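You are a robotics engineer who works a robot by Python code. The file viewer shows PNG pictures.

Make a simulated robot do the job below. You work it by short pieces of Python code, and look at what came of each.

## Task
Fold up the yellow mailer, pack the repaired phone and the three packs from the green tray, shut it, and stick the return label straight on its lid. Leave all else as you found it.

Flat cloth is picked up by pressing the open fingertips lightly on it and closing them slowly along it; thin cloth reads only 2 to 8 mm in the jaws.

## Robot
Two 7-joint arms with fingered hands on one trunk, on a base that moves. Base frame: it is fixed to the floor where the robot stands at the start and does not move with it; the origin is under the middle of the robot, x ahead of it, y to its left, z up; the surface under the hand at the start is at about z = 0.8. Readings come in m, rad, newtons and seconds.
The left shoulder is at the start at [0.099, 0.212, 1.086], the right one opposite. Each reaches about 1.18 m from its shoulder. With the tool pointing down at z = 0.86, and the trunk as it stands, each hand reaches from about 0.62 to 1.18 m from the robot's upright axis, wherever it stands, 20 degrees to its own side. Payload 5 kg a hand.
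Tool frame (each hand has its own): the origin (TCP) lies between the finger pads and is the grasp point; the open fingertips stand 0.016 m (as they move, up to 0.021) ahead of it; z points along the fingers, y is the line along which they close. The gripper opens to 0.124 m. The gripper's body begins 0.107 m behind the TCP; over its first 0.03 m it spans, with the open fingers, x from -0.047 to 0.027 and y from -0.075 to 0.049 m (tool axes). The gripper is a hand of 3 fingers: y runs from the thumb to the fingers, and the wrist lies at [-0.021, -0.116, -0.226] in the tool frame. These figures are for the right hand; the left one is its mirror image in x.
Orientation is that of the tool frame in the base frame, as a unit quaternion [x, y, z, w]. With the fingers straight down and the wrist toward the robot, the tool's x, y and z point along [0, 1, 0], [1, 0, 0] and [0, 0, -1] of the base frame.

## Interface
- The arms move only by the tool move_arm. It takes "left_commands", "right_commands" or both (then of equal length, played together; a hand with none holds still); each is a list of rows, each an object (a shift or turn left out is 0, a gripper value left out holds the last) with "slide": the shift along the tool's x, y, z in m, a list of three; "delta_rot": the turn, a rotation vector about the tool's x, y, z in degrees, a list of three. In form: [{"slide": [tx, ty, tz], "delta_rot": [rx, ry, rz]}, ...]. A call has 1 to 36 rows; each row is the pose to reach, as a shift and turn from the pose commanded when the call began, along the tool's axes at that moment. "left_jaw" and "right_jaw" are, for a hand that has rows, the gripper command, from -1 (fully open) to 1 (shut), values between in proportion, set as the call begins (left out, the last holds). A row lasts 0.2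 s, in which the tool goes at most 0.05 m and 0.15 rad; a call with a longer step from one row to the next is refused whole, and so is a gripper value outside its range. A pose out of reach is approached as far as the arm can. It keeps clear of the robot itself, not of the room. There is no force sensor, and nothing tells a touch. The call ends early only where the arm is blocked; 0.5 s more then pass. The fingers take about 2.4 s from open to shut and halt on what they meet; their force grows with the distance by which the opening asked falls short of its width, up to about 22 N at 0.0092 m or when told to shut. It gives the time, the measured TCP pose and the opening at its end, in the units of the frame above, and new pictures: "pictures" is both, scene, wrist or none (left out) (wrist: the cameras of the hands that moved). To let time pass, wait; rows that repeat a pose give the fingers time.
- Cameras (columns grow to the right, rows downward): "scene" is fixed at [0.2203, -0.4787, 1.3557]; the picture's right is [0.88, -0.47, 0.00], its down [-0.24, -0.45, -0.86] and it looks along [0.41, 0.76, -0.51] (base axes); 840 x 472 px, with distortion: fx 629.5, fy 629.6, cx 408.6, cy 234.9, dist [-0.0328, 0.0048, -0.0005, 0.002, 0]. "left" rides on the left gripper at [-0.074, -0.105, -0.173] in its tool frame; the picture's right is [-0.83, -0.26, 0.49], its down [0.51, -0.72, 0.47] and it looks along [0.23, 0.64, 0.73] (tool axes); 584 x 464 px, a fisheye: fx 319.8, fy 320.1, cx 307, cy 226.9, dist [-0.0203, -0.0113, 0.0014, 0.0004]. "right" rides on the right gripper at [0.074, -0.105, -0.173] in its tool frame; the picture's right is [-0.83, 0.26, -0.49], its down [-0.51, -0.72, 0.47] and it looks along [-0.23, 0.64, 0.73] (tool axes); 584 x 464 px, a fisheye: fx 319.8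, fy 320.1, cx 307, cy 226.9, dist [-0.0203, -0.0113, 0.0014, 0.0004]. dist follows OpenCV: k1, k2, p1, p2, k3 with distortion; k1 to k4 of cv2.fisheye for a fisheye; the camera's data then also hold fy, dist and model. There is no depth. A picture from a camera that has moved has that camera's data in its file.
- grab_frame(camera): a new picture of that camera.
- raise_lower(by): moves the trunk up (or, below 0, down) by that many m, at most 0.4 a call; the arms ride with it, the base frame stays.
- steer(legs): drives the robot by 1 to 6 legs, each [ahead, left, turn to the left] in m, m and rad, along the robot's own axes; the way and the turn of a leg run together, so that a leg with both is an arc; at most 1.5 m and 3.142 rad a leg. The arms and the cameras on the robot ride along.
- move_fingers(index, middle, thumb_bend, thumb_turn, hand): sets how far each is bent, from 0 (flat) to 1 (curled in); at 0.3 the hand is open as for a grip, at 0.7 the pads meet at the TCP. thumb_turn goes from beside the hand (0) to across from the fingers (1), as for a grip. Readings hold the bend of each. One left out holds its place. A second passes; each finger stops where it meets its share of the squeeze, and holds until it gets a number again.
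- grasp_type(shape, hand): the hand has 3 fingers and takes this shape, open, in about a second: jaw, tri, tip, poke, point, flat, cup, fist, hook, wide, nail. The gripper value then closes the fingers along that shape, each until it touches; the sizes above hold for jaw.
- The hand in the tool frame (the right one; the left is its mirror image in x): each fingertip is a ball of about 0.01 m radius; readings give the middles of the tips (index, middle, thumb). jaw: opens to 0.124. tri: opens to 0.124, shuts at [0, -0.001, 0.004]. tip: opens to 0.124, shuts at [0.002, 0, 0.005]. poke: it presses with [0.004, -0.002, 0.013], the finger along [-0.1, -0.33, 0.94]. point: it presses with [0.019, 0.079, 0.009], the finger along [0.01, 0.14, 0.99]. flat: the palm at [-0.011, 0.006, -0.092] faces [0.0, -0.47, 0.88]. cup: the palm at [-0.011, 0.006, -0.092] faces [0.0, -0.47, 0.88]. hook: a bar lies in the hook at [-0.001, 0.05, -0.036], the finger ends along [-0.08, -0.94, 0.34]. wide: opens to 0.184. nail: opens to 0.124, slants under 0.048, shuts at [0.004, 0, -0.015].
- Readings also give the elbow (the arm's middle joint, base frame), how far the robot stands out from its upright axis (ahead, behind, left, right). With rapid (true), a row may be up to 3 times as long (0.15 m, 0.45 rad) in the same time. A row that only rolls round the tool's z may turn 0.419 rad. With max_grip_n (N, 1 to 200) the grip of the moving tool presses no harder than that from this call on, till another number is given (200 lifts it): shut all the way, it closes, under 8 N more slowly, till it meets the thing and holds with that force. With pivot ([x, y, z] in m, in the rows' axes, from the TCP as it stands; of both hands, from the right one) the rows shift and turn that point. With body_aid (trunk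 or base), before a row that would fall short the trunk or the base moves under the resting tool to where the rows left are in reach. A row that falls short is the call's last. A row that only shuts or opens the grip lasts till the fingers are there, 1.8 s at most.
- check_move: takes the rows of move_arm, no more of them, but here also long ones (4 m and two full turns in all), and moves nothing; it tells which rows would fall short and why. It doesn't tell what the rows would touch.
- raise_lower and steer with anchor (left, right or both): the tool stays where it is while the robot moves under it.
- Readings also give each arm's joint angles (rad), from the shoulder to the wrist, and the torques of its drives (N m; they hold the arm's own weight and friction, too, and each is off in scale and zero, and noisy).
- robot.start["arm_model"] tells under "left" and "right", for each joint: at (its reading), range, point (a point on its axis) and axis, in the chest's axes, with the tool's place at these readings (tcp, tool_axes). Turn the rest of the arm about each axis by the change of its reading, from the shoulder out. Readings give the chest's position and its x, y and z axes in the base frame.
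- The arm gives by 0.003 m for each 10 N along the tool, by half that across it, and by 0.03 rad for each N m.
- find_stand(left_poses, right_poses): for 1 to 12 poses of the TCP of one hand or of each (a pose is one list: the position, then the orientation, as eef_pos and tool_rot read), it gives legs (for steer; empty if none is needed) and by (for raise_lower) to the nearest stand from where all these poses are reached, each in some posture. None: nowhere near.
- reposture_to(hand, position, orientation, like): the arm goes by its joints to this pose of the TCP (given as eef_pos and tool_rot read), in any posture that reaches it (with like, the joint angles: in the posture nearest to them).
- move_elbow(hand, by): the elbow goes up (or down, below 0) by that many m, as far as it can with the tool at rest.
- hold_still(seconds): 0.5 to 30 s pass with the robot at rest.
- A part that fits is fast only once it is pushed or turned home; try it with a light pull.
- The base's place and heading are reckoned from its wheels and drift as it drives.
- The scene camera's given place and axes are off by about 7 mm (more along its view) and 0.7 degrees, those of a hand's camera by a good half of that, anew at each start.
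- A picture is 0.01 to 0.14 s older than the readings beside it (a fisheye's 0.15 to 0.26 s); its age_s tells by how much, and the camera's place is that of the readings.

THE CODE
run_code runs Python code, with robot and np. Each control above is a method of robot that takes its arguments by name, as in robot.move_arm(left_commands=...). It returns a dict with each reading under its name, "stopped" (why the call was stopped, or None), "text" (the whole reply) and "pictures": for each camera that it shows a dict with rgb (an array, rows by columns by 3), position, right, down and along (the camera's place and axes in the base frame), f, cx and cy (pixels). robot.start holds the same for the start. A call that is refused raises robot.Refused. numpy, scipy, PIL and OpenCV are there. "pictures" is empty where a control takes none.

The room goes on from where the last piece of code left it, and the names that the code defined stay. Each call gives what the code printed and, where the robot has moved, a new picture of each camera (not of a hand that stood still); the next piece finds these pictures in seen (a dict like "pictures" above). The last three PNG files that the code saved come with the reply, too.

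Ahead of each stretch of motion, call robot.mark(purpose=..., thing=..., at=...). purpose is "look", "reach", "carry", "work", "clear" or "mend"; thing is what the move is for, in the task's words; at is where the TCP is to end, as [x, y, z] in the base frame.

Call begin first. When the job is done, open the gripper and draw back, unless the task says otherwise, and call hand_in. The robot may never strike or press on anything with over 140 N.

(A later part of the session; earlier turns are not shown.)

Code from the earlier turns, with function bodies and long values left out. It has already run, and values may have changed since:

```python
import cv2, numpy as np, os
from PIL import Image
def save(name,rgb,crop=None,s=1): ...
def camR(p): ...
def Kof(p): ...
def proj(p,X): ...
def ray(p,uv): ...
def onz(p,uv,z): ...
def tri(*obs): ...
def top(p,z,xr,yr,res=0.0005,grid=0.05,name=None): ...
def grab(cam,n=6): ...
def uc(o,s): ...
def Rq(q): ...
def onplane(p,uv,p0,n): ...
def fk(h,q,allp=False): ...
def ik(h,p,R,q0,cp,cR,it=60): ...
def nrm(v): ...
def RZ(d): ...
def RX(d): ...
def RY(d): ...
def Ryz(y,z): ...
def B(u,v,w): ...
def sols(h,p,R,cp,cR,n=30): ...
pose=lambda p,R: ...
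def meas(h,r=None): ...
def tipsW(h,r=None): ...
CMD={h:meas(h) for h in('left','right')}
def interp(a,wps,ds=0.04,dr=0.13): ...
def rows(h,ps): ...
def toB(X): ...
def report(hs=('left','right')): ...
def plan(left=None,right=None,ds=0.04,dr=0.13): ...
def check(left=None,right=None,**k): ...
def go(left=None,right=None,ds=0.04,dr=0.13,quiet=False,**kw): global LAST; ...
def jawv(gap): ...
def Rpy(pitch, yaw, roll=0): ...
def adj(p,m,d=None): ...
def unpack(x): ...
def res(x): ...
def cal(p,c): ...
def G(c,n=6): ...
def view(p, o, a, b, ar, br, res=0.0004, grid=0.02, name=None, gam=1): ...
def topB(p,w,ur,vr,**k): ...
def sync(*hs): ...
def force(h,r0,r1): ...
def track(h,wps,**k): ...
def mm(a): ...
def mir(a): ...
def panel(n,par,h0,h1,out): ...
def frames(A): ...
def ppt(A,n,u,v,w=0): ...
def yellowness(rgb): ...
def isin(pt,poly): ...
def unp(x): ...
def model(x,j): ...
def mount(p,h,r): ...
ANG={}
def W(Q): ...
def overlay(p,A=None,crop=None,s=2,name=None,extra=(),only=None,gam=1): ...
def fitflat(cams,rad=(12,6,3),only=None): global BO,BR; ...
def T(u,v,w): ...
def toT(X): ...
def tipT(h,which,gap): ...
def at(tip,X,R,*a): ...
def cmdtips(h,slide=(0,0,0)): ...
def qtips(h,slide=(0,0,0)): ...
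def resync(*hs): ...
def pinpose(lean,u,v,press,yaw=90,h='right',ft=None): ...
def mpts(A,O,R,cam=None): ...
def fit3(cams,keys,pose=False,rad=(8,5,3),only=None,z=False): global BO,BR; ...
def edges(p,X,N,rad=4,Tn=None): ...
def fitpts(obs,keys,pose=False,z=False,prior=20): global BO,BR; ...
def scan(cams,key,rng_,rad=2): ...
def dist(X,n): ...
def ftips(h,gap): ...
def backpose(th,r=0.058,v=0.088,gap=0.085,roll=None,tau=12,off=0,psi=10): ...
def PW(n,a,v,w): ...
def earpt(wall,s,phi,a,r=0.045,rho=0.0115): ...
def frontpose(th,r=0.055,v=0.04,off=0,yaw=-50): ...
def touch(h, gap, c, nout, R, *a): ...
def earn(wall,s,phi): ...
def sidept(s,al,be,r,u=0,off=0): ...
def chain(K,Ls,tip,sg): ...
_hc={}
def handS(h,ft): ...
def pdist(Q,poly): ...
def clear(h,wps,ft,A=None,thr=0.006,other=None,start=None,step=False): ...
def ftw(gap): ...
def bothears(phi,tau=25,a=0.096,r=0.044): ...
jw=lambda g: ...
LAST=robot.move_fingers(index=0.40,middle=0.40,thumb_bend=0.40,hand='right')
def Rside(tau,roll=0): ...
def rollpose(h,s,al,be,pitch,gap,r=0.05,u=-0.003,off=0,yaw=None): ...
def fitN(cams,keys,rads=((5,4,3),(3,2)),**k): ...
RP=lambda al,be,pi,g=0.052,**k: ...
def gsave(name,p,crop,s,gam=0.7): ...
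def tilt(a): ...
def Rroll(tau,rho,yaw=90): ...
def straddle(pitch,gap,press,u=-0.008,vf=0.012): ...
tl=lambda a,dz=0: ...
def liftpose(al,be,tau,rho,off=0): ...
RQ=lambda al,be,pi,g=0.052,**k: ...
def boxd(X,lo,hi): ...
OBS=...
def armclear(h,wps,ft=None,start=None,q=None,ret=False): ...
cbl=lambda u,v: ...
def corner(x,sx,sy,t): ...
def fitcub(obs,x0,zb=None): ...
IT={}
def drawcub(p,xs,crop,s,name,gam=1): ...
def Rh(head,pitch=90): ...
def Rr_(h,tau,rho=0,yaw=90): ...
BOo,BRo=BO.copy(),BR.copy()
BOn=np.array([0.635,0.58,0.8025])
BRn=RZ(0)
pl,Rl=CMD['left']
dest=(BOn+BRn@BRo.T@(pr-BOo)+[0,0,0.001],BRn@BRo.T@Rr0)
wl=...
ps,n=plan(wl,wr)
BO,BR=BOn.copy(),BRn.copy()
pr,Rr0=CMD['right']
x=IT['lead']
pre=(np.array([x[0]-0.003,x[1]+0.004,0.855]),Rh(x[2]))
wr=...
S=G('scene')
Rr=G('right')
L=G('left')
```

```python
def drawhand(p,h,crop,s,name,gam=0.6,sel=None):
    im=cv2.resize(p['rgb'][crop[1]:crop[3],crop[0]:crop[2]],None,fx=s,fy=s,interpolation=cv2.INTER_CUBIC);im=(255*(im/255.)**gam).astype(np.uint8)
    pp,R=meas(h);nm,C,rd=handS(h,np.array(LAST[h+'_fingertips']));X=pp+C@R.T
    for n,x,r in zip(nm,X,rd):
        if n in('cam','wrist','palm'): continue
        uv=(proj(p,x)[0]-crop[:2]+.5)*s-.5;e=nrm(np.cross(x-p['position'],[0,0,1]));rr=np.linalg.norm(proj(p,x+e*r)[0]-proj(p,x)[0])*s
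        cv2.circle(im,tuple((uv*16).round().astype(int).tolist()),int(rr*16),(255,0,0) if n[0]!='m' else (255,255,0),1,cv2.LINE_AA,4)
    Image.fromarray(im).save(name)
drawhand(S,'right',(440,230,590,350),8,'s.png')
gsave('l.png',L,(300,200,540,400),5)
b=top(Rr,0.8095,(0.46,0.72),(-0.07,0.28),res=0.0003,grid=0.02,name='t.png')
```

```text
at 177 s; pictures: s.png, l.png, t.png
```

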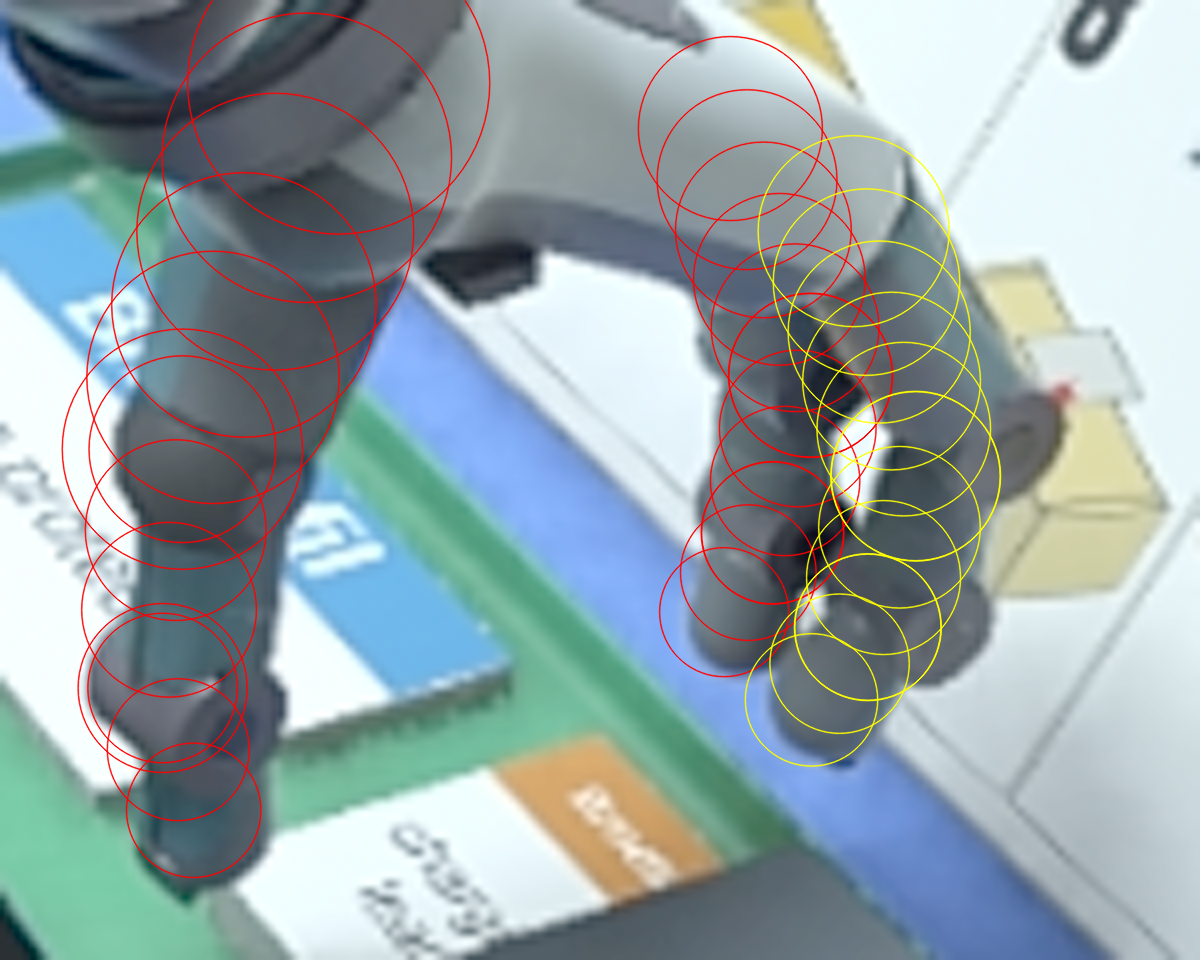

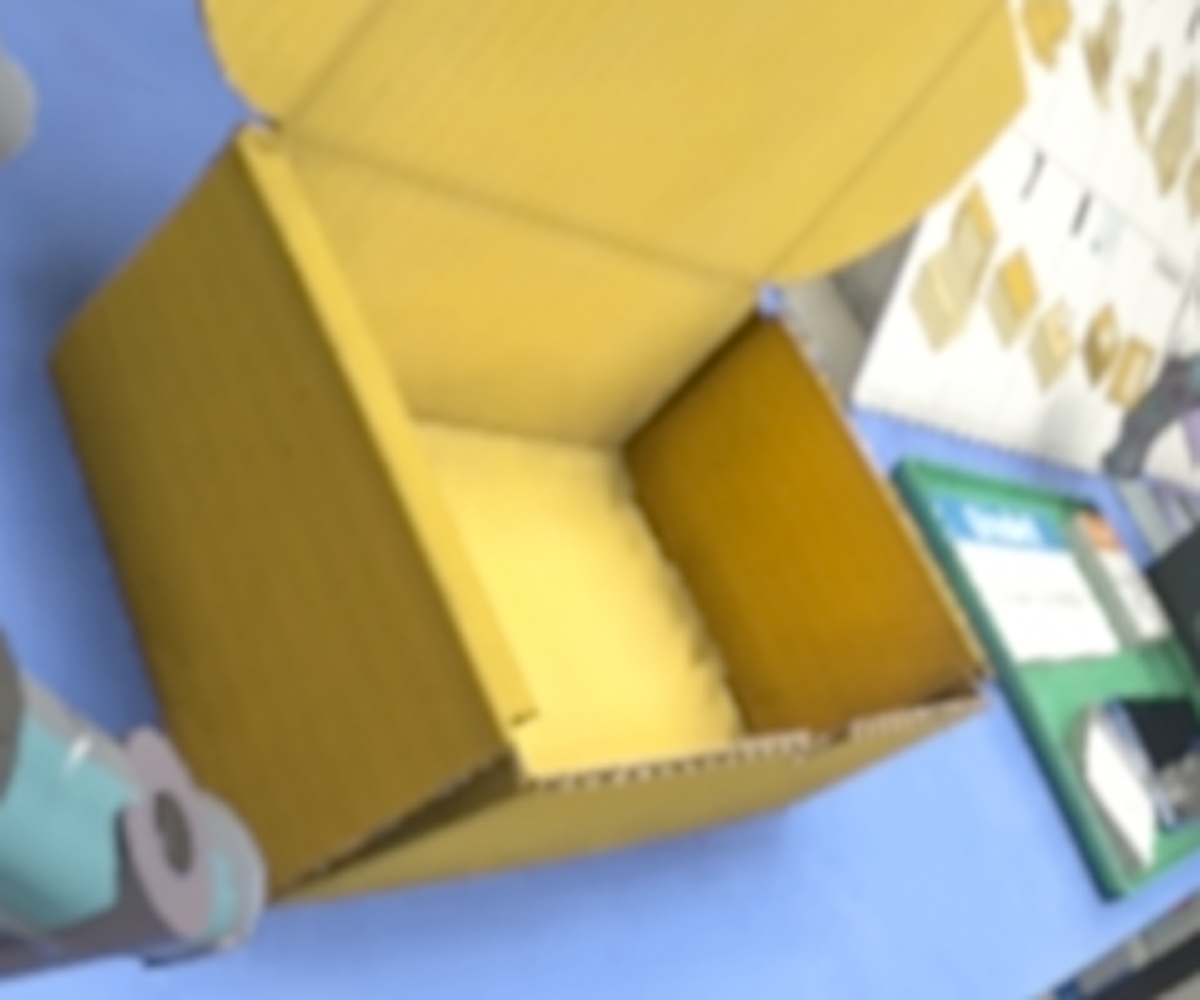

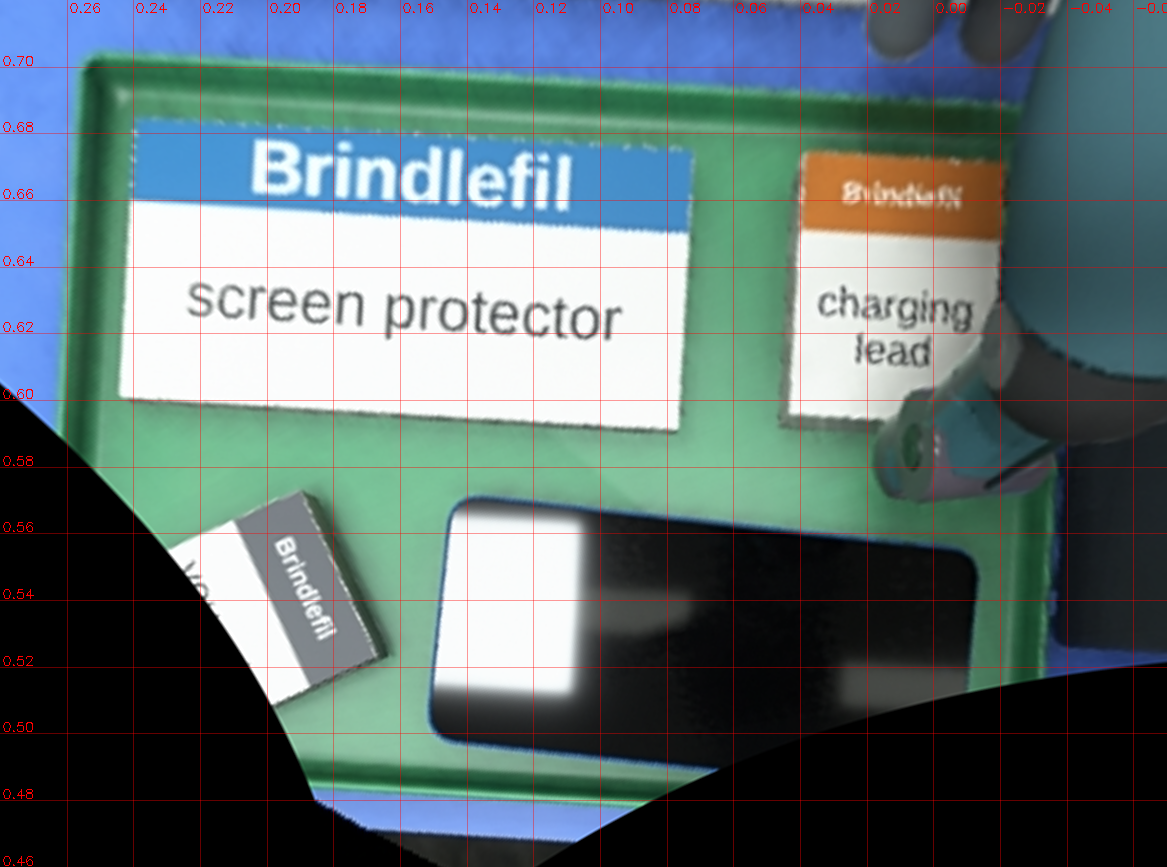

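```python
c8=uc((440,230),8);pp,R=meas('right')
def onx(p,uv,x):
    o=(p['position']-pp)@R;d=ray(p,uv)[0]@R;return (o+d*(x-o[0])/d[0]).round(4)
print(LAST['right_fingertips'])
print('mid tip',onx(S,c8(832,692),-0.016),'idx tip',onx(S,c8(752,612),0.0085),'th tip',onx(S,c8(203,815),0))
for x in(-0.030,-0.034): print(x,'mid PIP',onx(S,c8(1022,445),x),'mid DIP',onx(S,c8(945,632),x+0.003))
print('th IP',onx(S,c8(232,727),-0.013),'th MCP',onx(S,c8(218,455),0.0),'idx PIP',onx(S,c8(852,365),-0.003),'idx DIP',onx(S,c8(812,552),-0.003))
print('model',[chain(np.array([0.04,-0.094]),np.array([0.058,0.031,0.016]),np.array([0.052,0.005]),1).round(4).tolist(),chain(np.array([-0.033,-0.121]),np.array([0.062,0.043,0.025]),np.array([-0.053,0.004]),-1).round(4).tolist()])
# side-on rectified views of the hand, planes x = const
def sideview(p,x,yr=(-0.10,0.10),zr=(-0.13,0.03),res=0.0002):
    ys=np.arange(*yr,res);zs=np.arange(*zr,res);Z,Y=np.meshgrid(zs,ys,indexing='ij')
    uv=proj(p,pp+np.c_[np.full(Y.size,x),Y.ravel(),Z.ravel()]@R.T).astype(np.float32).reshape(*Y.shape,2)
    im=cv2.remap(p['rgb'],uv[...,0],uv[...,1],cv2.INTER_CUBIC);im=(255*(im/255.)**0.55).astype(np.uint8);o=im.copy()
    for y in np.arange(-0.1,0.1,0.01): c=int(round((y-yr[0])/res));cv2.line(o,(c,0),(c,im.shape[0]),(255,0,0),1);cv2.putText(o,'%d'%round(y*1000),(c+1,12),0,0.45,(255,0,0),1)
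    for z in np.arange(-0.13,0.03,0.01): c=int(round((z-zr[0])/res));cv2.line(o,(0,c),(im.shape[1],c),(255,0,0),1);cv2.putText(o,'%d'%round(z*1000),(1,c-2),0,0.45,(255,0,0),1)
    return cv2.addWeighted(o,.45,im,.55,0)
Image.fromarray(sideview(S,-0.03)).save('a.png');Image.fromarray(sideview(Rr,0.02)).save('b.png')
```

```text
[[0.0082, 0.0519, 0.0042], [-0.0163, 0.0521, 0.0051], [0.0003, -0.0541, 0.0035]]
mid tip [-0.016   0.0566  0.0053] idx tip [0.0085 0.0582 0.0065] th tip [ 0.     -0.0523  0.0049]
-0.03 mid PIP [-0.03    0.0749 -0.0478] mid DIP [-0.027   0.0683 -0.0109]
-0.034 mid PIP [-0.034   0.0712 -0.0515] mid DIP [-0.031   0.0647 -0.015 ]
th IP [-0.013  -0.0566 -0.0237] th MCP [ 0.     -0.0543 -0.0654] idx PIP [-0.003   0.0618 -0.0499] idx DIP [-0.003   0.0592 -0.0135]
model [[[0.04, -0.094], [0.0618, -0.0402], [0.0591, -0.0093], [0.052, 0.005]], [[-0.033, -0.121], [-0.0561, -0.0634], [-0.0583, -0.0204], [-0.053, 0.004]]]
at 177 s; pictures: a.png, b.png
```

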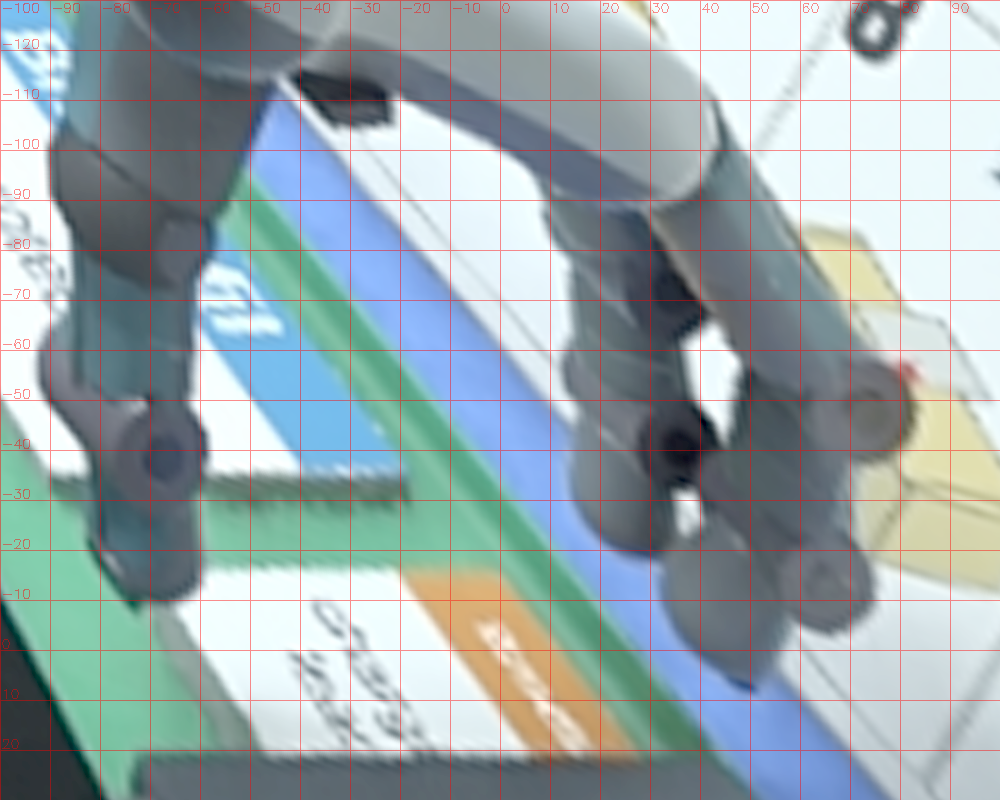

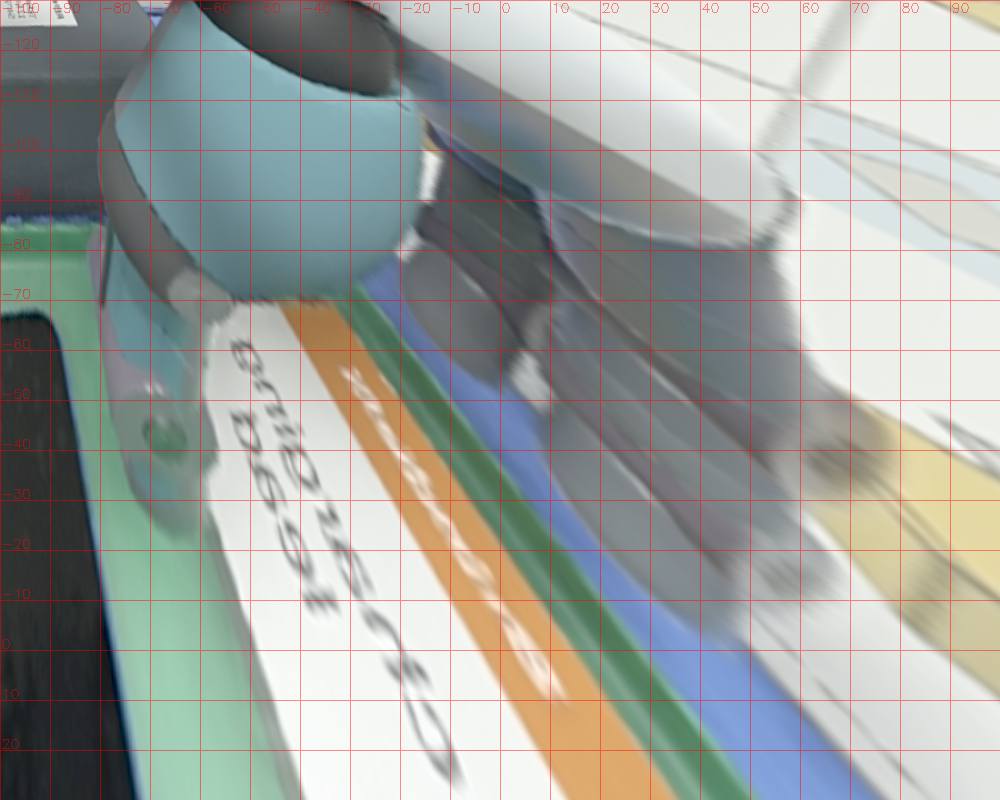

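```python
x=IT['lead'];Rg=Rh(x[2]);pg=np.array([0.6265,x[1]+0.003,0.8215])
go(right=[(pg+[0.0015,0,0.01],Rg,0.012),(pg,Rg,0.005)])
go(right=[(pg+[0.002,0,0],Rg)],right_jaw=1,max_grip_n=10)
robot.mark(purpose='carry',thing='charging lead pack',at=B(0,0,0.02).tolist())
go(right=[(pg+[0.002,0.002,0.012],Rg,0.006),(pg+[0.0,0.02,0.06],Rg,0.025)])
print(LAST['right_fingertips'])
S=G('scene');Rr=G('right');L=G('left');cams=[S,Rr,L]
gsave('s.png',S,(400,200,600,400),5,0.8);gsave('r.png',Rr,(150,150,450,450),3,0.8)
```

```text
t 178.5 stopped: None
right tcp [0.6251 0.0179 0.823 ] B [-0.0099 -0.5621  0.0205] err mm [-1.4 -0.   1.5] rot err deg [-0.09 -0.4  -0.  ] gap 0.084 bend [0.43, 0.43, 0.43, 0.99]
   tipsB [[0.0424, -0.5567, 0.0167], [0.0413, -0.5812, 0.0158], [-0.0639, -0.5589, 0.0166]] q [1.347, 1.398, -0.677, 1.618, 1.29, -0.988, 0.255] tau [22.91, 30.52, 16.43, 0.65, 0.08, 0.98, -0.1] elbow [0.0675, -0.0333, 1.0281]
t 179.2 stopped: None
right tcp [0.6278 0.018  0.8228] B [-0.0072 -0.562   0.0203] err mm [-0.7  0.1  1.3] rot err deg [-0.01 -0.32 -0.08] gap 0.0724 bend [0.47, 0.47, 0.47, 0.99]
   tipsB [[0.0394, -0.557, 0.0152], [0.0378, -0.5792, 0.0157], [-0.0549, -0.5588, 0.0173]] q [1.351, 1.391, -0.677, 1.609, 1.288, -0.995, 0.248] tau [25.43, 30.91, 17.46, 0.42, 0.24, 0.91, -0.25] elbow [0.0673, -0.0298, 1.0274]
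t 180.9 stopped: None
right tcp [0.6259 0.0379 0.8809] B [-0.0091 -0.5421  0.0784] err mm [-0.6 -0.  -0.6] rot err deg [-0.01 -0.32 -0.08] gap 0.0709 bend [0.47, 0.47, 0.47, 1.0]
   tipsB [[0.036, -0.5365, 0.074], [0.0344, -0.5611, 0.0742], [-0.0552, -0.54, 0.0742]] q [1.421, 1.382, -0.632, 1.658, 1.279, -1.122, 0.281] tau [24.94, 28.94, 17.52, 0.26, 0.21, 0.91, -0.24] elbow [0.0743, -0.0302, 1.0352]
[[0.0081, 0.0447, 0.0047], [-0.0166, 0.0445, 0.0044], [-0.0004, -0.0462, 0.0039]]
at 181 s; pictures: scene, right, s.png, r.png
```

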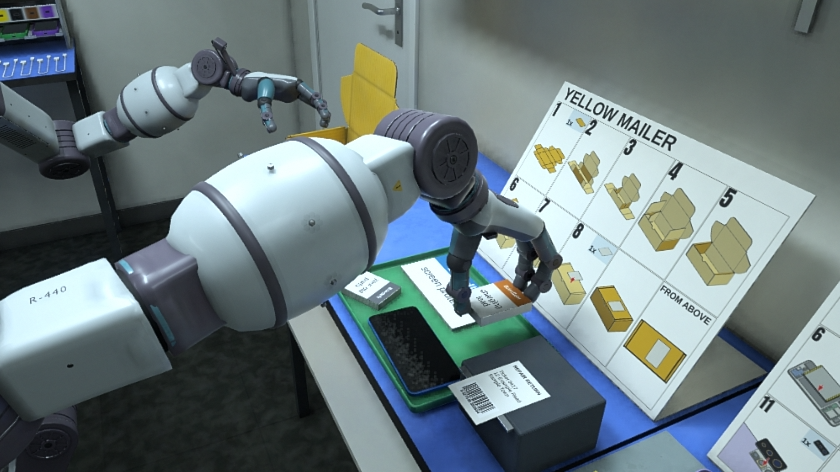

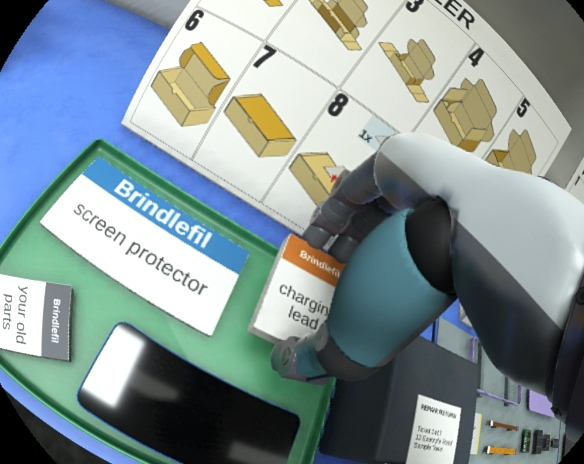

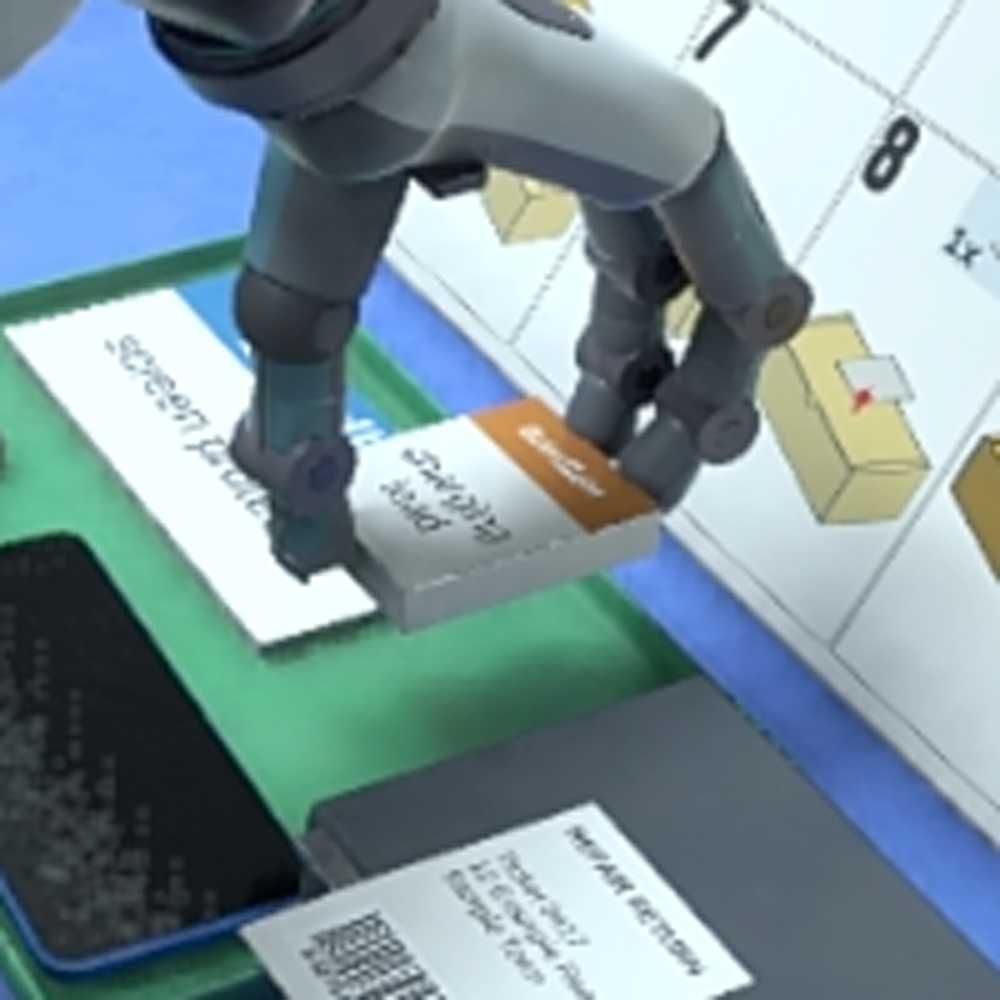

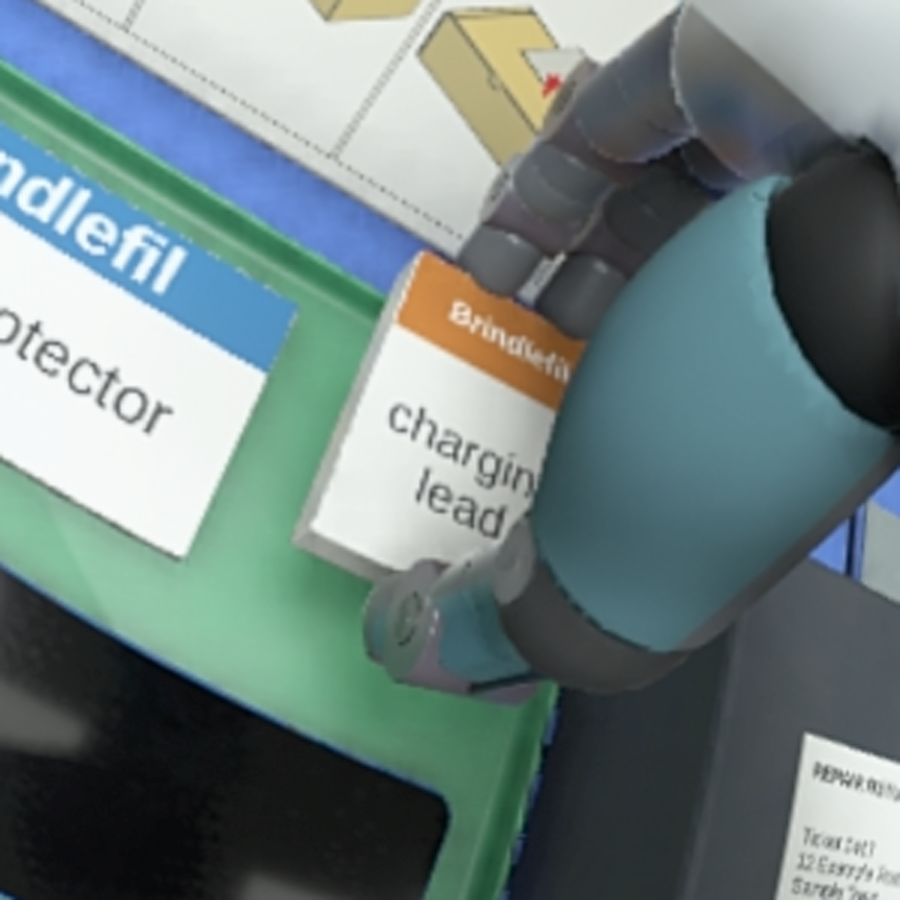

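```python
cl=uc((300,200),5)
S2=G('scene')
BO=np.array([0.639,0.586,0.8025]);BR=RZ(-1.3)
print(proj(L,PW('base',0.0615,-0.1005,0)))
overlay(L,crop=(300,60,540,400),s=3,name='l0.png',gam=0.8)
fitN([L,S2],['back','front','lid'],pose=True)
overlay(L,crop=(300,60,540,400),s=3,name='l.png',gam=0.8);overlay(S2,crop=(250,20,450,250),s=4.5,name='b.png',gam=0.7)
```

```text
[[420.5179 287.9022]]
fit {'back': 84.7, 'front': 84.0, 'lid': -1.7} n {'back': 16, 'front': 56, 'lid': 17} BO [0.639  0.5849 0.8025] yaw -1.57 res 0.63
fit {'back': 84.6, 'front': 85.6, 'lid': -1.6} n {'back': 11, 'front': 58, 'lid': 13} BO [0.6389 0.5849 0.8025] yaw -1.57 res 0.59
at 181 s; pictures: l0.png, l.png, b.png
```

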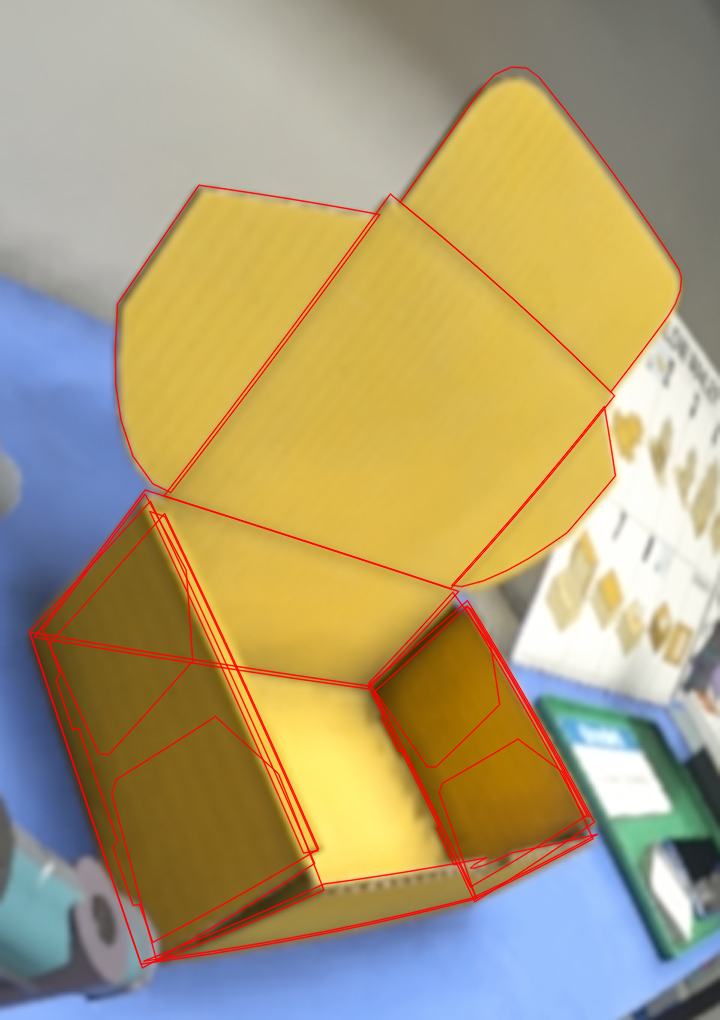

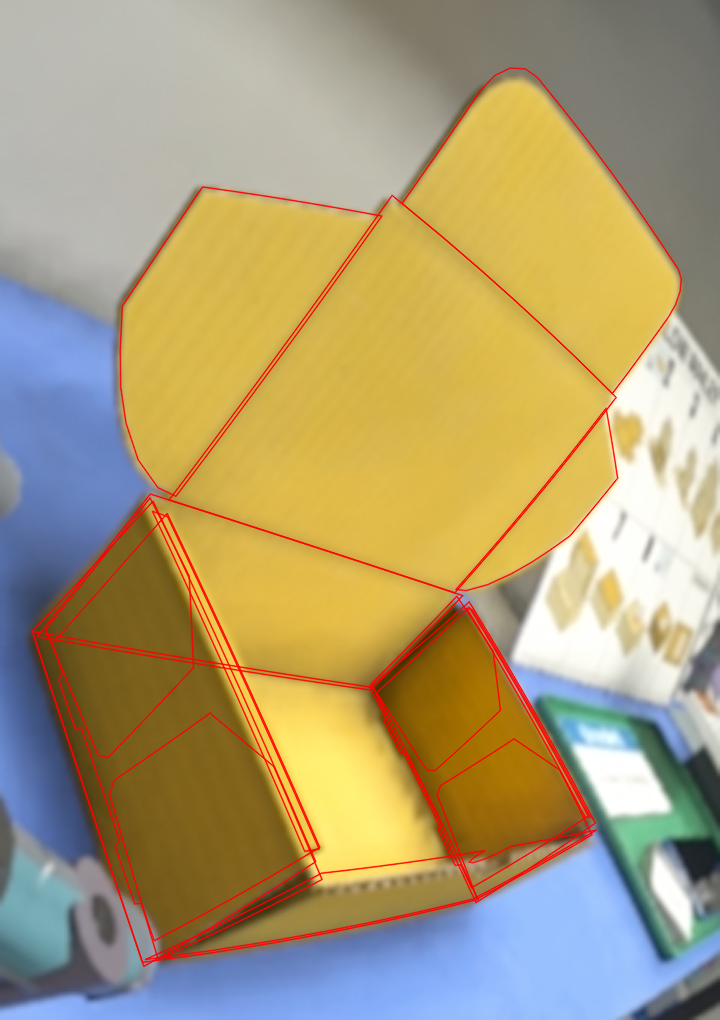

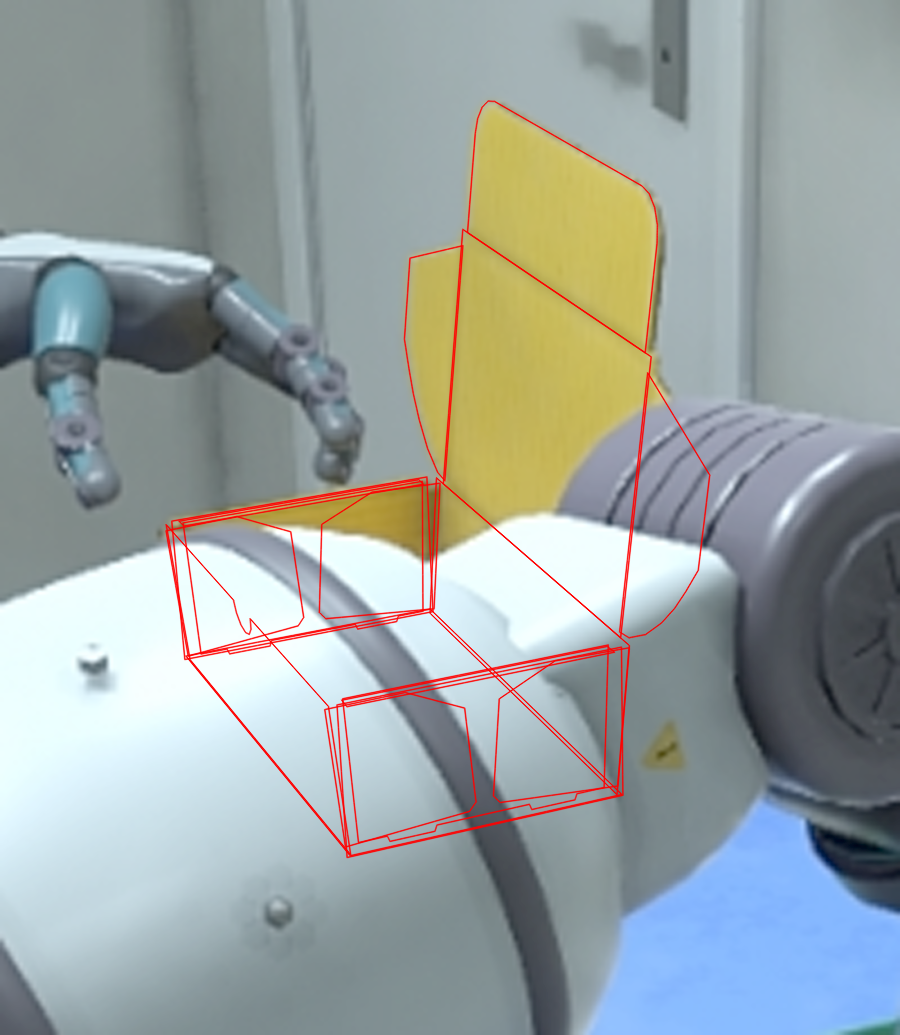

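```python
ANG.update(back=83.5,front=84,lid=0)
MID=[True]
def handS(h,ft):
    key=(h,MID[0],np.round(ft,3).tobytes())
    if key in _hc: return _hc[key]
    s=1 if h=='right' else -1;S=[]
    def cap(n,a,b,r0,r1,k=4):
        for t in np.linspace(0,1,k): S.append((n,np.array(a)*(1-t)+np.array(b)*t,r0*(1-t)+r1*t))
    for n,t,xk,K,Ls in(('index',ft[0],0.008*s,[0.04,-0.094],[0.055,0.0315,0.018]),('middle',ft[1],-0.024*s,[0.038,-0.10],[0.059,0.0375,0.0205]))[:1+MID[0]]:
        J=chain(np.array(K),np.array(Ls),t[1:],1);xs=np.linspace(xk,t[0],4);J=np.c_[xs,J]
        cap(n+'1',J[0],J[1],0.013,0.0118,8);cap(n+'2',J[1],J[2],0.0118,0.011,6);cap(n+'tip',J[2],J[3],0.011,0.0105,4)
    J=chain(np.array([-0.033,-0.121]),np.array([0.062,0.043,0.025]),ft[2][1:],-1);J=np.c_[np.linspace(0.008*s,ft[2][0],4),J]
    cap('thumb1',J[0],J[1],0.022,0.0145,7);cap('thumb2',J[1],J[2],0.012,0.0115,7);cap('thumbtip',J[2],J[3],0.0115,0.0105,4)
    for x in(0.008,-0.01,-0.028): cap('palm',(x*s,0.03,-0.103),(x*s,-0.045,-0.142),0.019,0.022,7)
    cap('wrist',(-0.021*s,-0.058,-0.149),(-0.021*s,-0.116,-0.226),0.036,0.052,5)
    cap('cam',(0.074*s,-0.105,-0.173),(0.02*s,-0.085,-0.185),0.02,0.012,4)
    _hc[key]=(np.array([a[0] for a in S]),np.array([a[1] for a in S]),np.array([a[2] for a in S]));return _hc[key]
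_hc.clear()
print(chain(np.array([0.038,-0.10]),np.array([0.059,0.0375,0.0205]),np.array([0.052,0.005]),1).round(4),chain(np.array([0.04,-0.094]),np.array([0.055,0.0315,0.018]),np.array([0.052,0.005]),1).round(4))
Rp=Rpy(90,88)
wr=[(np.array([0.622,0.12,0.91]),Rh(8),0.045),(np.array([0.625,0.42,0.915]),Rh(68),0.048),(B(-0.004,-0.02,0.108),Rp,0.04),(B(-0.004,-0.002,0.085),Rp,0.025),(B(-0.004,-0.002,0.035),Rp,0.025),(B(-0.004,-0.002,0.0205),Rp,0.007)]
othL=('left',meas('left'),np.array(LAST['left_fingertips']))
clear('right',wr,ftips('right',0.08),thr=0.015,other=othL,step=True);armclear('right',wr,ftips('right',0.072))
go(right=wr)
Rr=G('right');L=G('left')
overlay(Rr,s=2,name='r.png',gam=0.8);gsave('l.png',L,(300,150,540,400),4)
```

```text
[[ 0.038  -0.1   ]
 [ 0.0675 -0.049 ]
 [ 0.0637 -0.0118]
 [ 0.052   0.005 ]] [[ 0.04   -0.094 ]
 [ 0.0606 -0.043 ]
 [ 0.059  -0.0116]
 [ 0.052   0.005 ]]
24 steps [('indextip', 'base', 5, 23), ('indextip', 'table', 7, 23)]
right {'tray': (63, 'indextip', 0), 'printer': (93, 'middletip', 0), 'card': (42, 'middle1', 3), 'pack': (72, 'thumbtip', 3), 'table': (7, 'indextip', 23)} margin 0.47 err 0.0000 q [ 1.66  0.61 -0.87  1.66  1.54 -1.44 -0.64]
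t 185.7 stopped: None
right tcp [0.6342 0.5836 0.8246] B [-0.0047 -0.0015  0.0221] err mm [-0.7  0.6  1.6] rot err deg [ 0.35  0.1  -0.21] gap 0.0706 bend [0.47, 0.47, 0.47, 1.0]
   tipsB [[-0.0111, 0.0436, 0.0177], [0.0136, 0.0424, 0.0179], [-0.0061, -0.0476, 0.0179]] q [1.679, 0.616, -0.885, 1.66, 1.553, -1.421, -0.641] tau [41.7, 8.96, 14.64, 4.97, 1.04, 0.72, -0.14] elbow [0.3415, 0.1851, 0.9038]
at 186 s; pictures: scene, right, r.png, l.png
```

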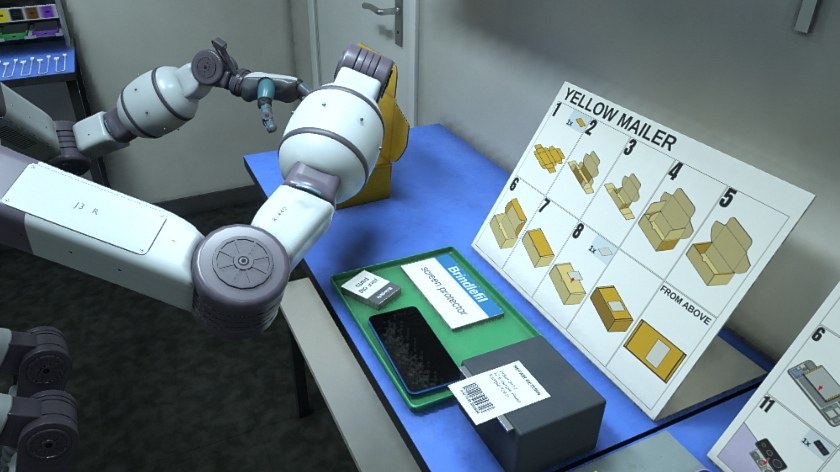

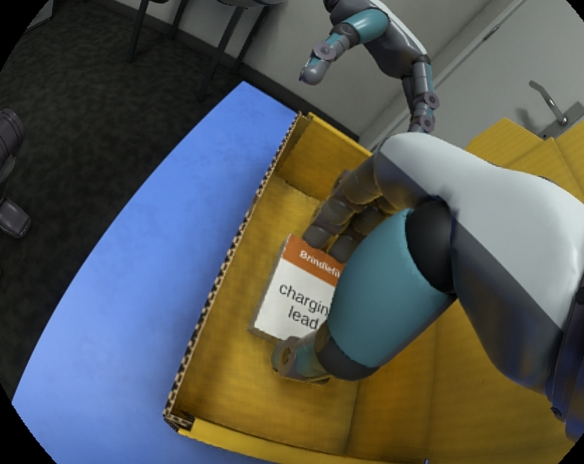

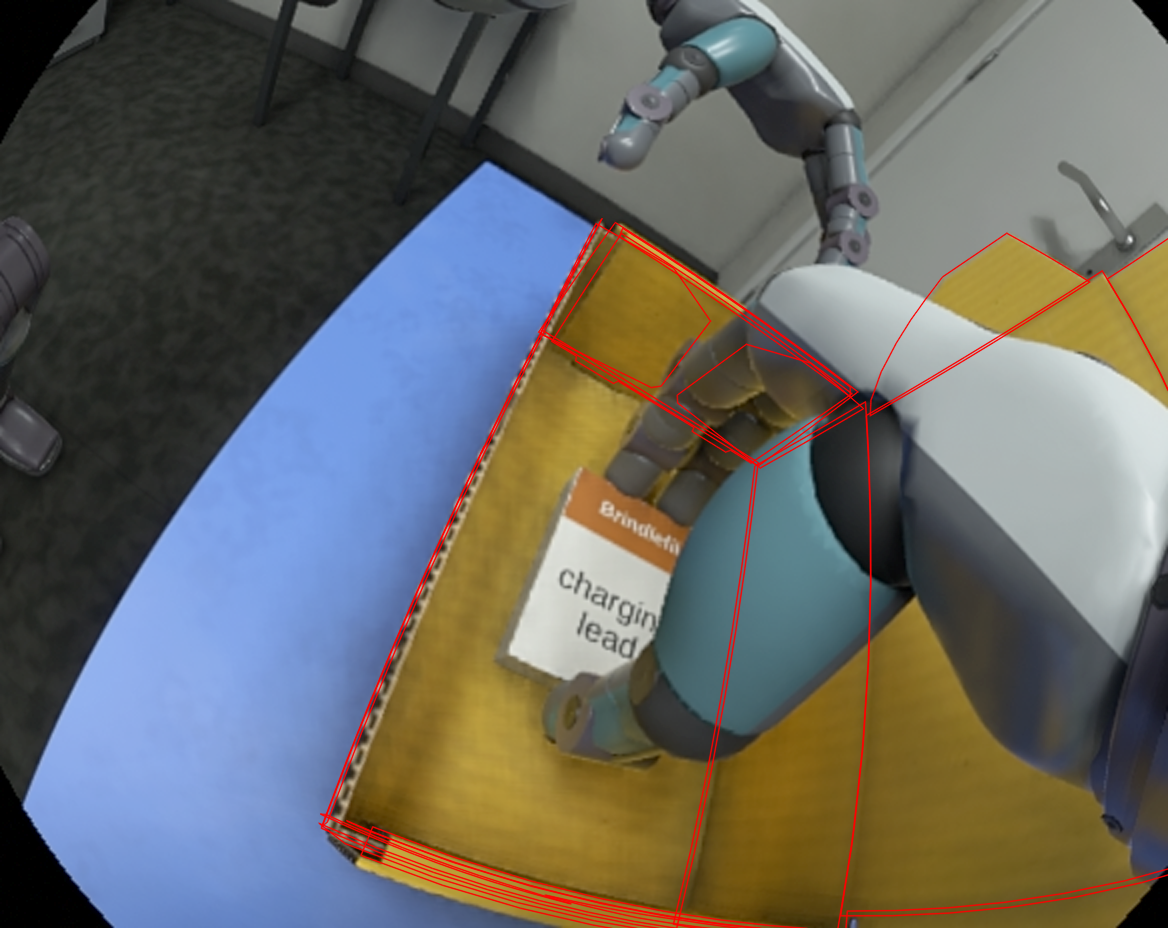

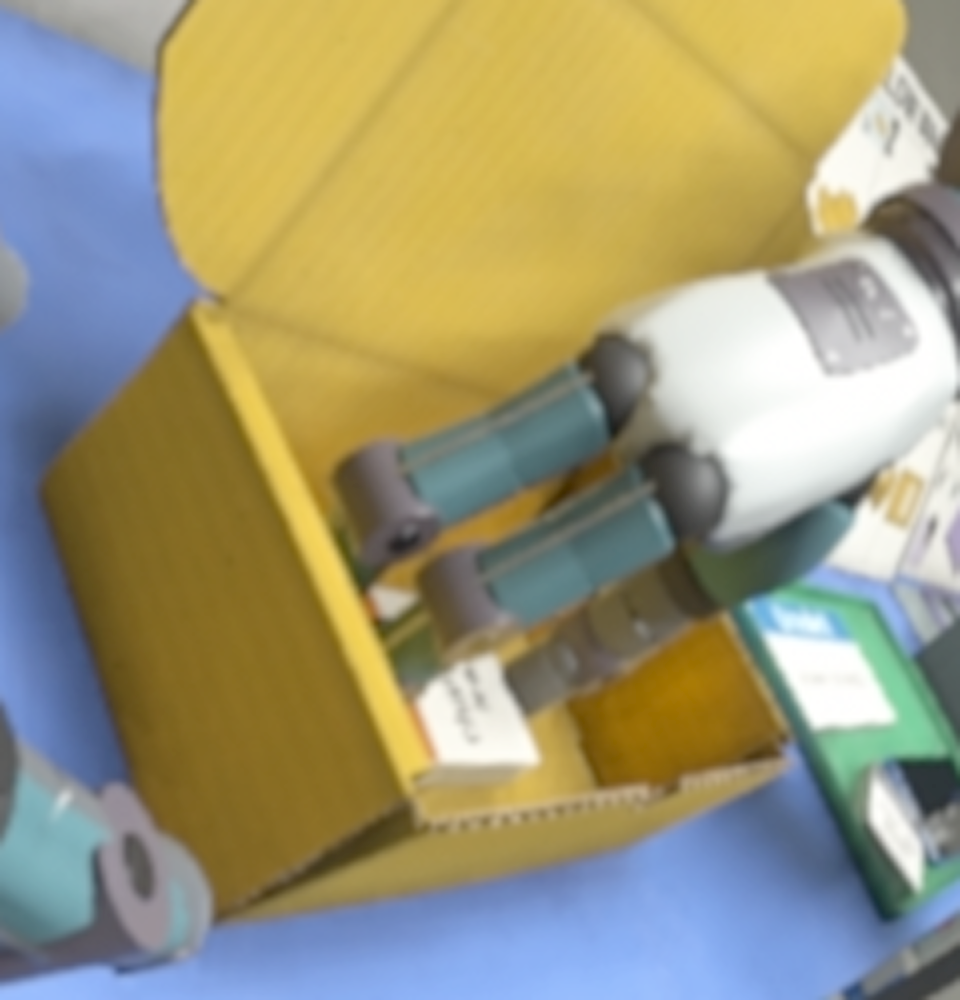

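```python
robot.mark(purpose='clear',thing='charging lead pack',at=B(-0.004,-0.01,0.10).tolist())
p_,R_=CMD['right']
go(right=[(p_,R_),(p_+[0,0,0.002],R_),(B(-0.004,-0.002,0.05),R_,0.02),(B(-0.006,-0.012,0.095),R_,0.04)],right_jaw=jw(0.086),quiet=True)
Rr=G('right');overlay(Rr,s=2,name='r0.png',gam=0.8);Rlead=Rr
x=IT['old'];Rg=Rh(x[2]);pg=np.r_[x[:2],0.818]-0.003*Rg[:,0]
robot.mark(purpose='reach',thing='old parts pack',at=pg.tolist())
wr=[(B(-0.03,-0.15,0.11),Rh(72),0.048),(np.array([0.55,0.26,0.885]),Rh(32),0.048),(pg+[0,0,0.028],Rg,0.03)]
armclear('right',wr,ftips('right',0.072));clear('right',wr,ftips('right',0.08),thr=0.015,step=True)
go(right=wr,right_jaw=jw(0.064))
S=G('scene');Rr=G('right')
drawcub(Rr,[IT[k] for k in('old','prot','phone')],(0,0,584,464),2,'r.png');overlay(S,crop=(250,20,450,250),s=4.5,name='b.png',gam=0.7)
```

```text
right {'tray': (14, 'indextip', 12), 'printer': (191, 'arm', 0), 'card': (120, 'middle1', 9), 'pack': (6, 'indextip', 12), 'table': (30, 'indextip', 12)} margin 0.49 err 0.0000 q [ 1.28  1.5  -0.65  2.03  1.47 -0.95  0.09]
13 steps []
t 191.1 stopped: None
right tcp [0.5377 0.2076 0.8465] B [-0.0908 -0.38    0.044 ] err mm [3.2 0.1 0.5] rot err deg [-0.03 -0.25  0.08] gap 0.064 bend [0.49, 0.49, 0.49, 1.0]
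   tipsB [[-0.0572, -0.3547, 0.0388], [-0.0464, -0.3755, 0.0392], [-0.1297, -0.3989, 0.0396]] q [1.29, 1.492, -0.649, 2.021, 1.464, -0.96, 0.089] tau [20.75, 28.81, 16.51, -0.48, 0.3, 0.96, -0.23] elbow [0.0351, -0.0385, 1.0592]
at 191 s; pictures: scene, right, r0.png, r.png, b.png
```

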